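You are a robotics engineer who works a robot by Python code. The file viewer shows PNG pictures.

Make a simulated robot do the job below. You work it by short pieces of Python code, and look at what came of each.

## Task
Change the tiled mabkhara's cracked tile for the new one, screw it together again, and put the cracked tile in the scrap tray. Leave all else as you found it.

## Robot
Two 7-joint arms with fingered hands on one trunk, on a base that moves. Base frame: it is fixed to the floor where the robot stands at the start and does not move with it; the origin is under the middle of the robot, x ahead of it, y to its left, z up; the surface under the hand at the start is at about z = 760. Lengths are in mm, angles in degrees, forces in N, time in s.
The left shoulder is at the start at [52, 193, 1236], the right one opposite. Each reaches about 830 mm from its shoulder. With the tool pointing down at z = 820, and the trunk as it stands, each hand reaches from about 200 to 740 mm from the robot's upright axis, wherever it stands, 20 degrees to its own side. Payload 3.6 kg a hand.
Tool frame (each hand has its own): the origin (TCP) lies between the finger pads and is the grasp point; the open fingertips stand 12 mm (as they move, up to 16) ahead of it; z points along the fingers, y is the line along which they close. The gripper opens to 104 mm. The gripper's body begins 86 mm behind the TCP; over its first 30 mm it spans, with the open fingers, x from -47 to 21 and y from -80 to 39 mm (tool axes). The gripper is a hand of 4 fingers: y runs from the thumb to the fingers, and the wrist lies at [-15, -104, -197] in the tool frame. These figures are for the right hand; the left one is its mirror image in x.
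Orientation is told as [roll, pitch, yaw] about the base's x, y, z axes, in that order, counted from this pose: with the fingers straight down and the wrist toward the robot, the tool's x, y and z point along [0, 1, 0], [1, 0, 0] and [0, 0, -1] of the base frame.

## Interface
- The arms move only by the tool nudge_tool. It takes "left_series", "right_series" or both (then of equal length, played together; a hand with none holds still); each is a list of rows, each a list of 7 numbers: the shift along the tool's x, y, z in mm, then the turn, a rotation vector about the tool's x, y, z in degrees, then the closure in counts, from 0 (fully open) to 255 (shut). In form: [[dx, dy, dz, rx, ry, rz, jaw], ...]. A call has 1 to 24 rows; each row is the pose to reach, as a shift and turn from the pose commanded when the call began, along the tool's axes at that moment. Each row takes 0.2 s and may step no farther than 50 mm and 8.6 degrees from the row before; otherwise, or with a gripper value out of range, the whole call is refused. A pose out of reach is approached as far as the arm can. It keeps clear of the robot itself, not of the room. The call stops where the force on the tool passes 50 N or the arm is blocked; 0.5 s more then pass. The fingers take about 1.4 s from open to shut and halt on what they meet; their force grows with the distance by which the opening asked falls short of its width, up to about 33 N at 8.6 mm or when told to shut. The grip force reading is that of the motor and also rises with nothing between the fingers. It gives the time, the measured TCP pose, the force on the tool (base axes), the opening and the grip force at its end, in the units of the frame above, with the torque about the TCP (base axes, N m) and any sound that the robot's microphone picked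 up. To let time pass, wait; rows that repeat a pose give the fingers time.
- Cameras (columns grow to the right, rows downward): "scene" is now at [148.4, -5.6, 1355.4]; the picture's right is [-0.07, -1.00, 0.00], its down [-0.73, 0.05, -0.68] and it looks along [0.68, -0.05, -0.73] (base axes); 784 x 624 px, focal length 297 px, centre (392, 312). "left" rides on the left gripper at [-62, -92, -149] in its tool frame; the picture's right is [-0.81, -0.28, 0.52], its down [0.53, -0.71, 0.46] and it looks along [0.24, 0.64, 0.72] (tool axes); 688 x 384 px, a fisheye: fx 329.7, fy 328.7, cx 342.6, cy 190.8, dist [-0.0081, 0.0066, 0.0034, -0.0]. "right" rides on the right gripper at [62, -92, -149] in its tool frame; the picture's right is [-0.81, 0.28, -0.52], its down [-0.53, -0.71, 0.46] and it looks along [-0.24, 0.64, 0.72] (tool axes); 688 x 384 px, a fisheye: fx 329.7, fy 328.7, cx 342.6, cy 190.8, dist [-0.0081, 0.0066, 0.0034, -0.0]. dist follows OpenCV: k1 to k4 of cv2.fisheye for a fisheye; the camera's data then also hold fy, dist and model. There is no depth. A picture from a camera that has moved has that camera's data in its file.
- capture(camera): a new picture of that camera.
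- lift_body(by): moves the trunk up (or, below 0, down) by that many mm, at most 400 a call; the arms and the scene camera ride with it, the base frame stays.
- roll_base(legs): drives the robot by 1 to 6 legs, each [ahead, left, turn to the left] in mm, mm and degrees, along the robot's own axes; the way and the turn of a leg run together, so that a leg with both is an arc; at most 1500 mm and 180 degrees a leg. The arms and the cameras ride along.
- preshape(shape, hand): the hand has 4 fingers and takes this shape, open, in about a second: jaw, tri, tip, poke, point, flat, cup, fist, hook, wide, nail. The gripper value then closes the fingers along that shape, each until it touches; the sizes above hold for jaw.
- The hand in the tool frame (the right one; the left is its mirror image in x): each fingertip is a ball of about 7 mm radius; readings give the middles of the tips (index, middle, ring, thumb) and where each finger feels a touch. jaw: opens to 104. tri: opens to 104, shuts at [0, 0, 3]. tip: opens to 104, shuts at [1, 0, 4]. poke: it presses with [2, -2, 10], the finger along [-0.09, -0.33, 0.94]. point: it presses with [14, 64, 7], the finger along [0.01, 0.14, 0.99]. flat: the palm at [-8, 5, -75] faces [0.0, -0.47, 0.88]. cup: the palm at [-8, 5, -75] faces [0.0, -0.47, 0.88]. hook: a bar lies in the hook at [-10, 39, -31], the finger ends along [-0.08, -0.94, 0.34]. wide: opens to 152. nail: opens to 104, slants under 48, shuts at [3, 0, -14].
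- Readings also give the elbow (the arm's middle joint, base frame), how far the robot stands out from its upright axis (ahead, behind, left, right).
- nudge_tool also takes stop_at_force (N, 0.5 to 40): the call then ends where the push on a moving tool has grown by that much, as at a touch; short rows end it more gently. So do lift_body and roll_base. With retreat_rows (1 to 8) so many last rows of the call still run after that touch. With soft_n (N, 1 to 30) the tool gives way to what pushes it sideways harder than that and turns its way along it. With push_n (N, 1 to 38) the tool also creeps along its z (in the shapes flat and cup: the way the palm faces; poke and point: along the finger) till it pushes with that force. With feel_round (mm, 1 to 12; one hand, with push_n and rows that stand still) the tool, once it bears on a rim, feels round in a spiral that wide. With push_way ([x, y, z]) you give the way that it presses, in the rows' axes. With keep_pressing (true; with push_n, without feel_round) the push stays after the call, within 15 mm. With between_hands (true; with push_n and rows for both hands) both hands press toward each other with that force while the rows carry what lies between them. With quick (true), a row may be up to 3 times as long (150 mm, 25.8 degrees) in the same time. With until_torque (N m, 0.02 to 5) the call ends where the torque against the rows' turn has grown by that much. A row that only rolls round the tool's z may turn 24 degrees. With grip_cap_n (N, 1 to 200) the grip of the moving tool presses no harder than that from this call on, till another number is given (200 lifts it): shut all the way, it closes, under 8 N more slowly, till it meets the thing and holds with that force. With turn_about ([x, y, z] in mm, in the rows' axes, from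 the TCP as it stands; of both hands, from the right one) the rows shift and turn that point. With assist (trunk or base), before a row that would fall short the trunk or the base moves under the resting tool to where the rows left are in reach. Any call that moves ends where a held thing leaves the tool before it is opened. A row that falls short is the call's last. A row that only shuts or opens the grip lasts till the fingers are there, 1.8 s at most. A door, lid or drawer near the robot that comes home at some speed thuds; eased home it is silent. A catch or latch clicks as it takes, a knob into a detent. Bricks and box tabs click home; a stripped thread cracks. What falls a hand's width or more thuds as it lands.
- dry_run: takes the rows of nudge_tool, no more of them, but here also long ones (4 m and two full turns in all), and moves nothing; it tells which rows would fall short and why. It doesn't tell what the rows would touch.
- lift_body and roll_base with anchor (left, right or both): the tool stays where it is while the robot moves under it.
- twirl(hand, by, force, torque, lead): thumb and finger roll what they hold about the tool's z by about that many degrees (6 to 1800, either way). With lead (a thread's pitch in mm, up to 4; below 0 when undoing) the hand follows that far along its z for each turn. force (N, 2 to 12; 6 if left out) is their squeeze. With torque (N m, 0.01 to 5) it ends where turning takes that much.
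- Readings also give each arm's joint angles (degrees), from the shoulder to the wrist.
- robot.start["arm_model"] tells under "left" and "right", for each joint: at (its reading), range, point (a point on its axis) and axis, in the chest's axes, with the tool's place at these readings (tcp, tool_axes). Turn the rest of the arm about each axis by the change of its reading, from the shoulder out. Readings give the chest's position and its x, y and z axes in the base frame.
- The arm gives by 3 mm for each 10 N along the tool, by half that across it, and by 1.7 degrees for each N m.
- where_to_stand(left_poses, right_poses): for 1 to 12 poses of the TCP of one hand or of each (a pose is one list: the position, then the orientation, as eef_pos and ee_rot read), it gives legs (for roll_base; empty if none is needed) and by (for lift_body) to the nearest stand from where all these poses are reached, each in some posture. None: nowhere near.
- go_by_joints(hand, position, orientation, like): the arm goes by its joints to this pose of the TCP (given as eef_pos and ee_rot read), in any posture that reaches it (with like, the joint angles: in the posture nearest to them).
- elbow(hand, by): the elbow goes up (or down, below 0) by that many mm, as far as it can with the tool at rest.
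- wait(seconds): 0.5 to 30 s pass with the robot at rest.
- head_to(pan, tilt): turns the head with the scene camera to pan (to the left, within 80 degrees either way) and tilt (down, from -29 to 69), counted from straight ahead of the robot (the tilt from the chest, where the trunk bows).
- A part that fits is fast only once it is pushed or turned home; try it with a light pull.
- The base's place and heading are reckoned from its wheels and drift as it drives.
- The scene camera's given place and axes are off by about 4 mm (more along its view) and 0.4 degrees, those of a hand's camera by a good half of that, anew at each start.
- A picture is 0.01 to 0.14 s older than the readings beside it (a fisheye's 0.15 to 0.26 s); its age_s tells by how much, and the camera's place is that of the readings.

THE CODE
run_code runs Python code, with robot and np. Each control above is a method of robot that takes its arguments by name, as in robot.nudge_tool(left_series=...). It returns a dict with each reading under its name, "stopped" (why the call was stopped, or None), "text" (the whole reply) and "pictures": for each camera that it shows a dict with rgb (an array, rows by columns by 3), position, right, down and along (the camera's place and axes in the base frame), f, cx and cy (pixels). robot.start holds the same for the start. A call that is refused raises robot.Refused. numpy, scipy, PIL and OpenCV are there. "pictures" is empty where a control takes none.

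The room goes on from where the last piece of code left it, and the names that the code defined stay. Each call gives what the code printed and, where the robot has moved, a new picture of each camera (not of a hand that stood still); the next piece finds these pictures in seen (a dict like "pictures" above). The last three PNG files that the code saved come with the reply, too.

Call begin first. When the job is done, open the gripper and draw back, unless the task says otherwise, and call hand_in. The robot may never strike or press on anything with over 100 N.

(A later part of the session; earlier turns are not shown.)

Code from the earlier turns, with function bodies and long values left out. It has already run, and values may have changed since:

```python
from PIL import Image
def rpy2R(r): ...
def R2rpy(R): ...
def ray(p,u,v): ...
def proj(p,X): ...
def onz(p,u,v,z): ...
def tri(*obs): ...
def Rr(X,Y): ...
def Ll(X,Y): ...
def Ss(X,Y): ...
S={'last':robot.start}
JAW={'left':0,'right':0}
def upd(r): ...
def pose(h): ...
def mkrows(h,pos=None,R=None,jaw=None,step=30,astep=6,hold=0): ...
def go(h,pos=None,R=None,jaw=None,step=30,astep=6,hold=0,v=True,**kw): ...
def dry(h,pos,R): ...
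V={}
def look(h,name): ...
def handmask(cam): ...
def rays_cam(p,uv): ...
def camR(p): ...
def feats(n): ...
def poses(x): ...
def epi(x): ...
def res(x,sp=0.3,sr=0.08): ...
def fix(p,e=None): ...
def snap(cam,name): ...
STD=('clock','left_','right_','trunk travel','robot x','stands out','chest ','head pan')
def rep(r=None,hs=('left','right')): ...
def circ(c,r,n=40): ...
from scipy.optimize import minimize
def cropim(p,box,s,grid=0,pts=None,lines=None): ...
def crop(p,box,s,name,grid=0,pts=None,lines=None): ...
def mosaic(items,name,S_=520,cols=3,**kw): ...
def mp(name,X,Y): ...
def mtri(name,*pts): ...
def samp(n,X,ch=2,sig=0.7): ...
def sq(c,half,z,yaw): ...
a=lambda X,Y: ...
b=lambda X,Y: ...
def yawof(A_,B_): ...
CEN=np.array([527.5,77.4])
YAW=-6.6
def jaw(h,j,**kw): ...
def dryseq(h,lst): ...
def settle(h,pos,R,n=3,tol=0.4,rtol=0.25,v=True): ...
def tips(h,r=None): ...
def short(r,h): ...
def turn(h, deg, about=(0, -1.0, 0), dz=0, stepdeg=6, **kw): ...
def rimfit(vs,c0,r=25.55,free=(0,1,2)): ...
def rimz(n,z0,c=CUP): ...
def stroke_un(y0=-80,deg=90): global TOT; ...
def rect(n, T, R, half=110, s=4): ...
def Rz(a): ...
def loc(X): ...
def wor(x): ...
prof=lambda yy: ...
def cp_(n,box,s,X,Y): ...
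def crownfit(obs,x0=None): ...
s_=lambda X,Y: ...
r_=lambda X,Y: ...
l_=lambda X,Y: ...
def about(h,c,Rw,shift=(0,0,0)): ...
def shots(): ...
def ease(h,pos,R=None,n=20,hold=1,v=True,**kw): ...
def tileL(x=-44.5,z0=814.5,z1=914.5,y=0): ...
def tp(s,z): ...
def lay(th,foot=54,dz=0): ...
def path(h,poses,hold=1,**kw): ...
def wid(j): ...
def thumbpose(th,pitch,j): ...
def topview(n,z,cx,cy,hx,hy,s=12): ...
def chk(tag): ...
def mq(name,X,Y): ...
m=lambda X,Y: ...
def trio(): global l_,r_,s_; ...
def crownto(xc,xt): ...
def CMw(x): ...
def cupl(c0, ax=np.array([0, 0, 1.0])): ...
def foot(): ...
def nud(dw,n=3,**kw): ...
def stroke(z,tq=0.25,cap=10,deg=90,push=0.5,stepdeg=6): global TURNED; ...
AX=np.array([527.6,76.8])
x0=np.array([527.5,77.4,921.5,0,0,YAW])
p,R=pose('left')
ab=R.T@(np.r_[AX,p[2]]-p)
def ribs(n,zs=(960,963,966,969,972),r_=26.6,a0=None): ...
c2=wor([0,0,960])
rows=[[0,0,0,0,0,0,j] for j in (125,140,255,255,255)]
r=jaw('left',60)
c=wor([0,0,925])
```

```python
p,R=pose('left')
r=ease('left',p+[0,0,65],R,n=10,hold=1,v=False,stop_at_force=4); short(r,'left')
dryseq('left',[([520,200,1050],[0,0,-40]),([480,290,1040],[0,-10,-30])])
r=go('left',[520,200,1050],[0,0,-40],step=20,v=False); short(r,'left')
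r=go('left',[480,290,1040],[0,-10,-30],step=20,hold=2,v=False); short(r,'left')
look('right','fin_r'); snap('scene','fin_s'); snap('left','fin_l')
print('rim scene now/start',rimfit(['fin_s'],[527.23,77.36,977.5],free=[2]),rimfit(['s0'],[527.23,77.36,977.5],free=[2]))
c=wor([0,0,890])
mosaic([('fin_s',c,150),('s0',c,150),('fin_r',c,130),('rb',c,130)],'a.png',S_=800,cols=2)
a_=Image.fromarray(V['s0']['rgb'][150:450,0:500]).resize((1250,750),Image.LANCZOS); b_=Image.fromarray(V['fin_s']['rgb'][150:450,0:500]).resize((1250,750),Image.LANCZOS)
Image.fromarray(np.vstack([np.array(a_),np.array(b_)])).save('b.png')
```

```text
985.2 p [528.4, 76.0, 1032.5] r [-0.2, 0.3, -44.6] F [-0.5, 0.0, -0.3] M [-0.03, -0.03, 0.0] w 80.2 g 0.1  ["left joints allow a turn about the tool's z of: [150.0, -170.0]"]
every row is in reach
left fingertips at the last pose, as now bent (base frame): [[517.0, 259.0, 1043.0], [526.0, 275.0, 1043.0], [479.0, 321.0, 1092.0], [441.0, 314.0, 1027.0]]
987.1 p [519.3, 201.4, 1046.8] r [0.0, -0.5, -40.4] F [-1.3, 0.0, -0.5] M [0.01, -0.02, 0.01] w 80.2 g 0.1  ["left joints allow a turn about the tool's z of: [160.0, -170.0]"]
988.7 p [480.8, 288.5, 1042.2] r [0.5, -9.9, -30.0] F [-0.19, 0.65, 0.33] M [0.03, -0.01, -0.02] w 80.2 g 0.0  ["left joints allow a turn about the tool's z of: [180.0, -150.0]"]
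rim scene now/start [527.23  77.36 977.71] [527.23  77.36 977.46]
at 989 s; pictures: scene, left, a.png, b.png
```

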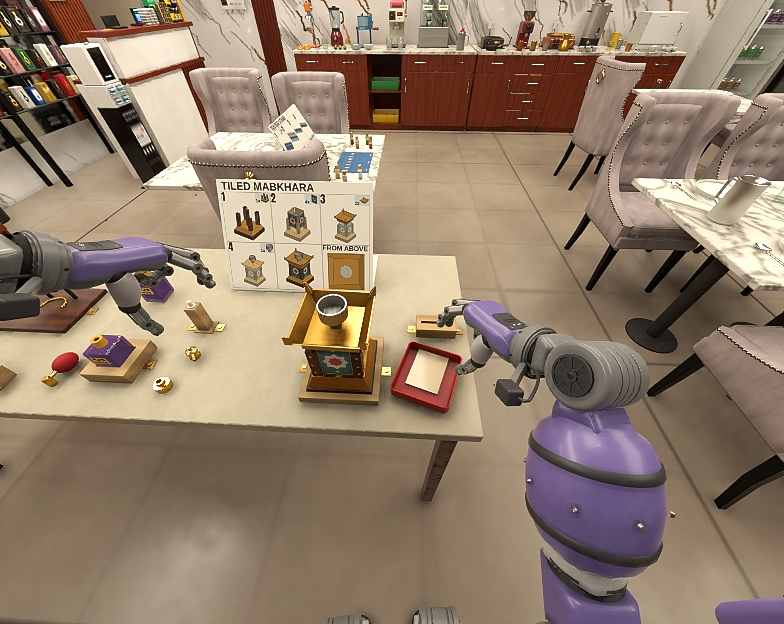

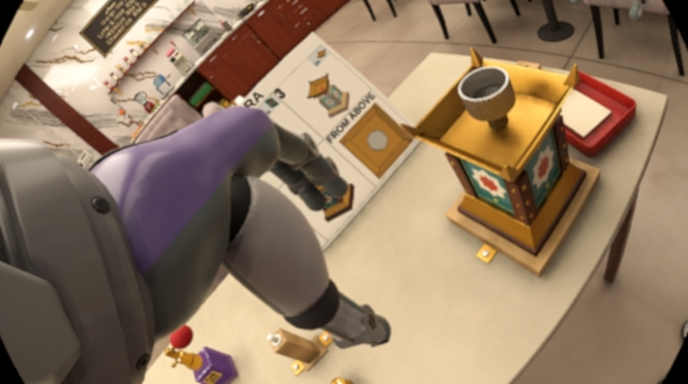

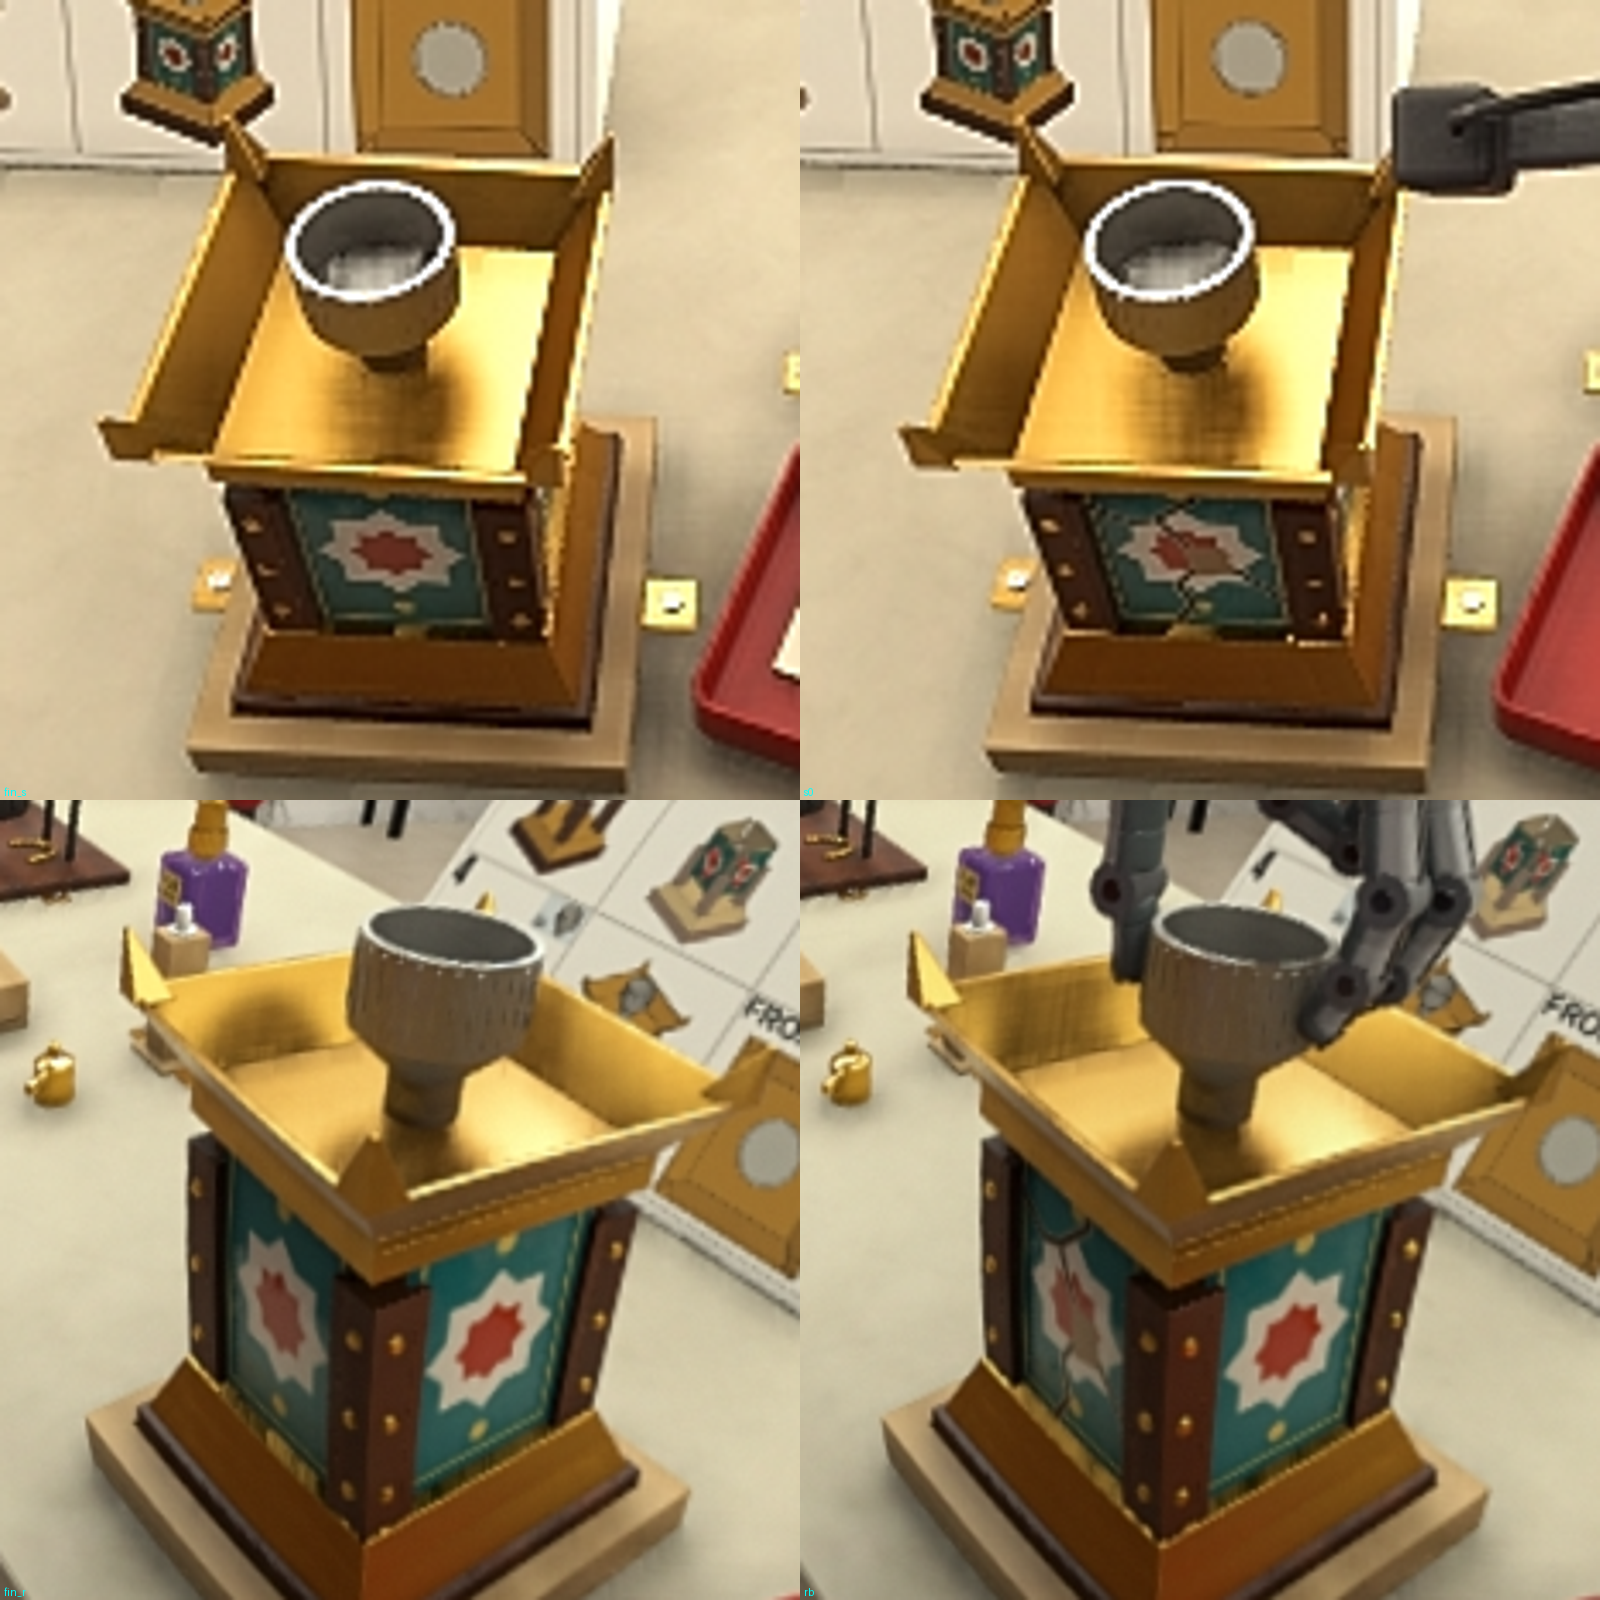

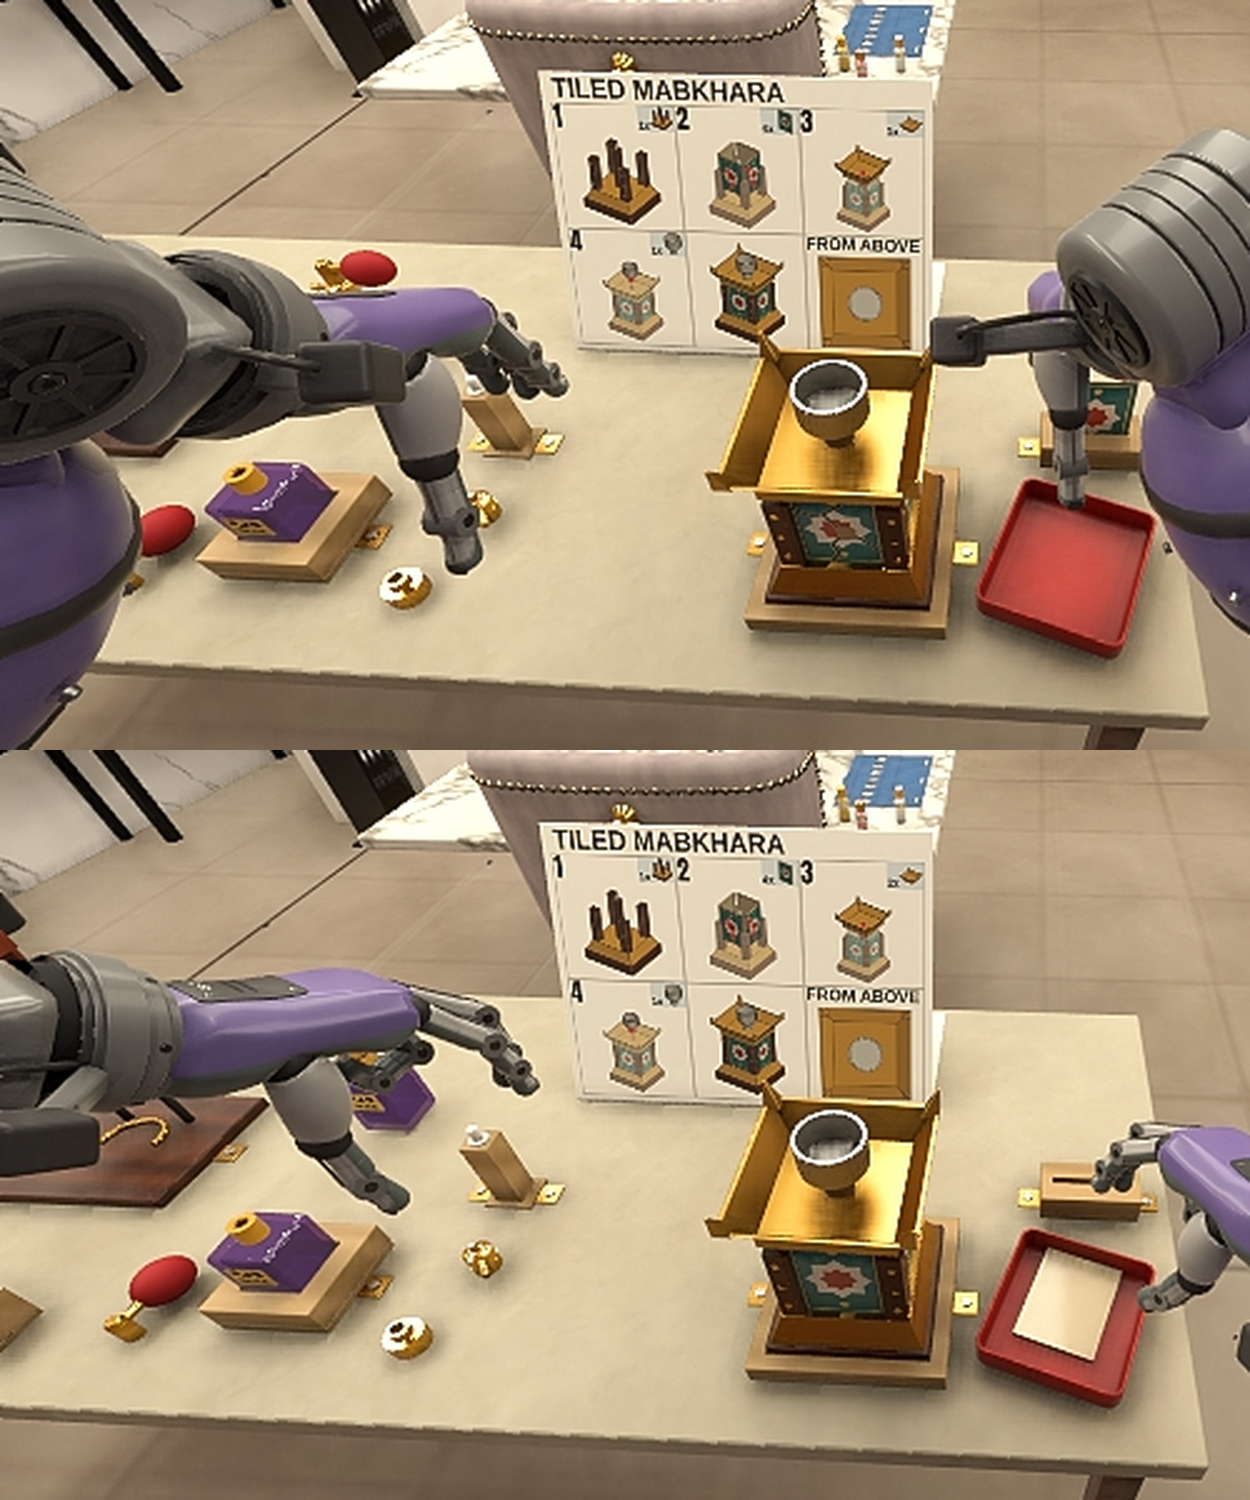

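```python
import cv2
def shift(na,nb,c,hs):
    A_=cv2.cvtColor(V[na]['rgb'],cv2.COLOR_RGB2GRAY).astype(np.float32); B_=cv2.cvtColor(V[nb]['rgb'],cv2.COLOR_RGB2GRAY).astype(np.float32)
    qa=proj(V[na],c); qb=proj(V[nb],c)
    ta=cv2.getRectSubPix(A_,(2*hs,2*hs),tuple(map(float,qa)))
    def cost(d):
        tb=cv2.getRectSubPix(B_,(2*hs,2*hs),(float(qb[0]+d[0]),float(qb[1]+d[1])))
        return -np.corrcoef(cv2.GaussianBlur(ta,(0,0),0.8).ravel(),cv2.GaussianBlur(tb,(0,0),0.8).ravel())[0,1]
    f=minimize(cost,[0,0],method='Nelder-Mead',options=dict(initial_simplex=[[0,0],[0.7,0],[0,0.7]])); return f.x.round(2),round(-f.fun,3)
for nm,c,hs in (('rim',wor([0,0,977.5]),14),('post NR',wor([-47,-47,870]),16),('tile R',wor([0,-45,865]),16),('post NL',wor([-47,47,870]),12),('foot',wor([0,0,926]),11)):
    print(nm,'right',shift('rb','fin_r',c,hs),'scene',shift('s0','fin_s',c,hs))
dryseq('right',[([420,-220,1010],[5,-20,10])])
r=go('right',[420,-220,1010],[5,-20,10],step=20,jaw=0,hold=3,v=False); short(r,'right')
r=jaw('left',0,grip_cap_n=200); short(r,'left')
upd(robot.wait(seconds=2)); snap('scene','end_s'); snap('right','end_r')
mosaic([('end_s',wor([0,-70,850]),260),('end_r',wor([0,-70,850]),230)],'a.png',S_=800,cols=2)
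```

```text
rim right (array([ 2.35, -0.15]), np.float64(0.968)) scene (array([ 0.08, -0.23]), np.float64(0.977))
post NR right (array([ 1.36, -0.94]), np.float64(0.974)) scene (array([-0.19,  0.05]), np.float64(0.979))
tile R right (array([ 0.65, -0.81]), np.float64(0.998)) scene (array([-0.55, -0.05]), np.float64(0.987))
post NL right (array([ 1.71, -0.87]), np.float64(0.998)) scene (array([-0.02, -0.45]), np.float64(0.995))
foot right (array([ 1.76, -0.37]), np.float64(0.994)) scene (array([-0.15, -0.12]), np.float64(0.988))
every row is in reach
right fingertips at the last pose, as now bent (base frame): [[457.0, -204.0, 1022.0], [460.0, -220.0, 1020.0], [401.0, -253.0, 1059.0], [382.0, -226.0, 993.0]]
991.2 p [419.4, -220.6, 1009.9] r [5.1, -20.3, 10.2] F [0.11, -0.15, 0.13] M [-0.01, 0.01, 0.01] w 96.9 g 0.1  ["right joints allow a turn about the tool's z of: [0.0, -290.0]"]
996.9 p [480.7, 288.6, 1042.1] r [0.4, -9.7, -29.9] F [-0.1, -0.05, -0.17] M [-0.03, 0.0, 0.02] w 97.8 g 0.1  ["left joints allow a turn about the tool's z of: [180.0, -150.0]"]
at 1000 s; pictures: scene, right, left, a.png
```

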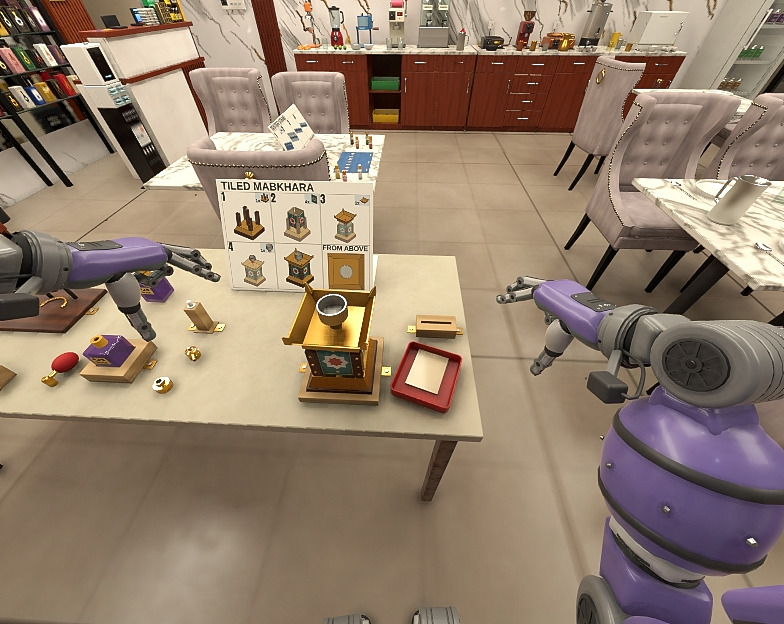

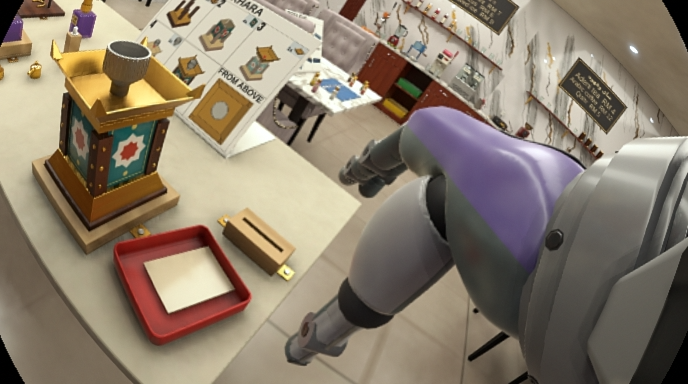

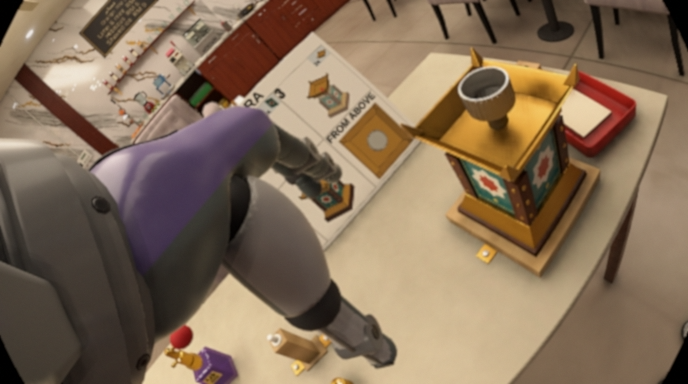

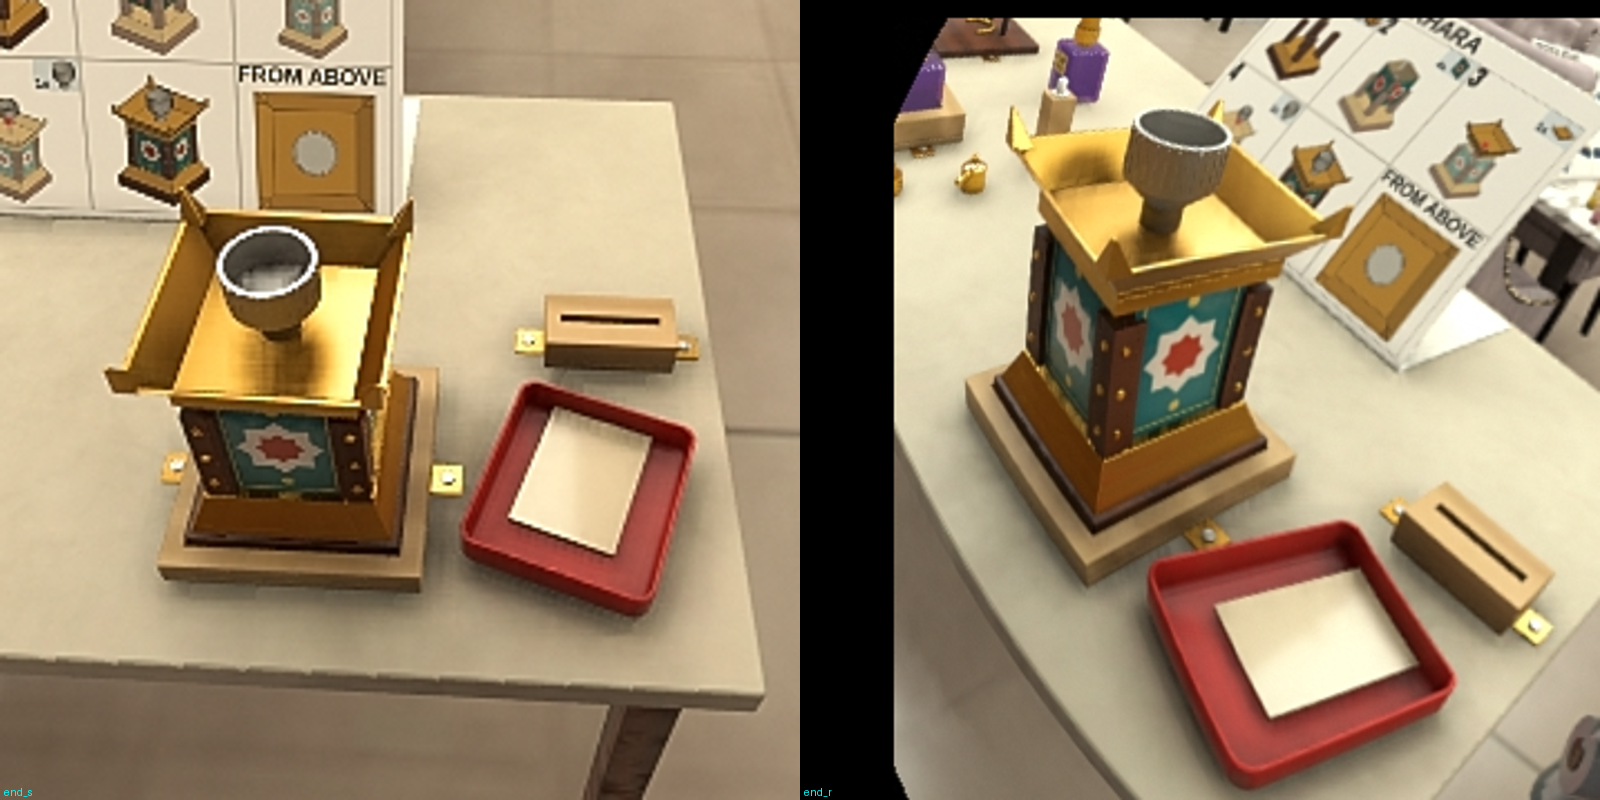

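Request:
hand_in()

```text
Handed in.
```

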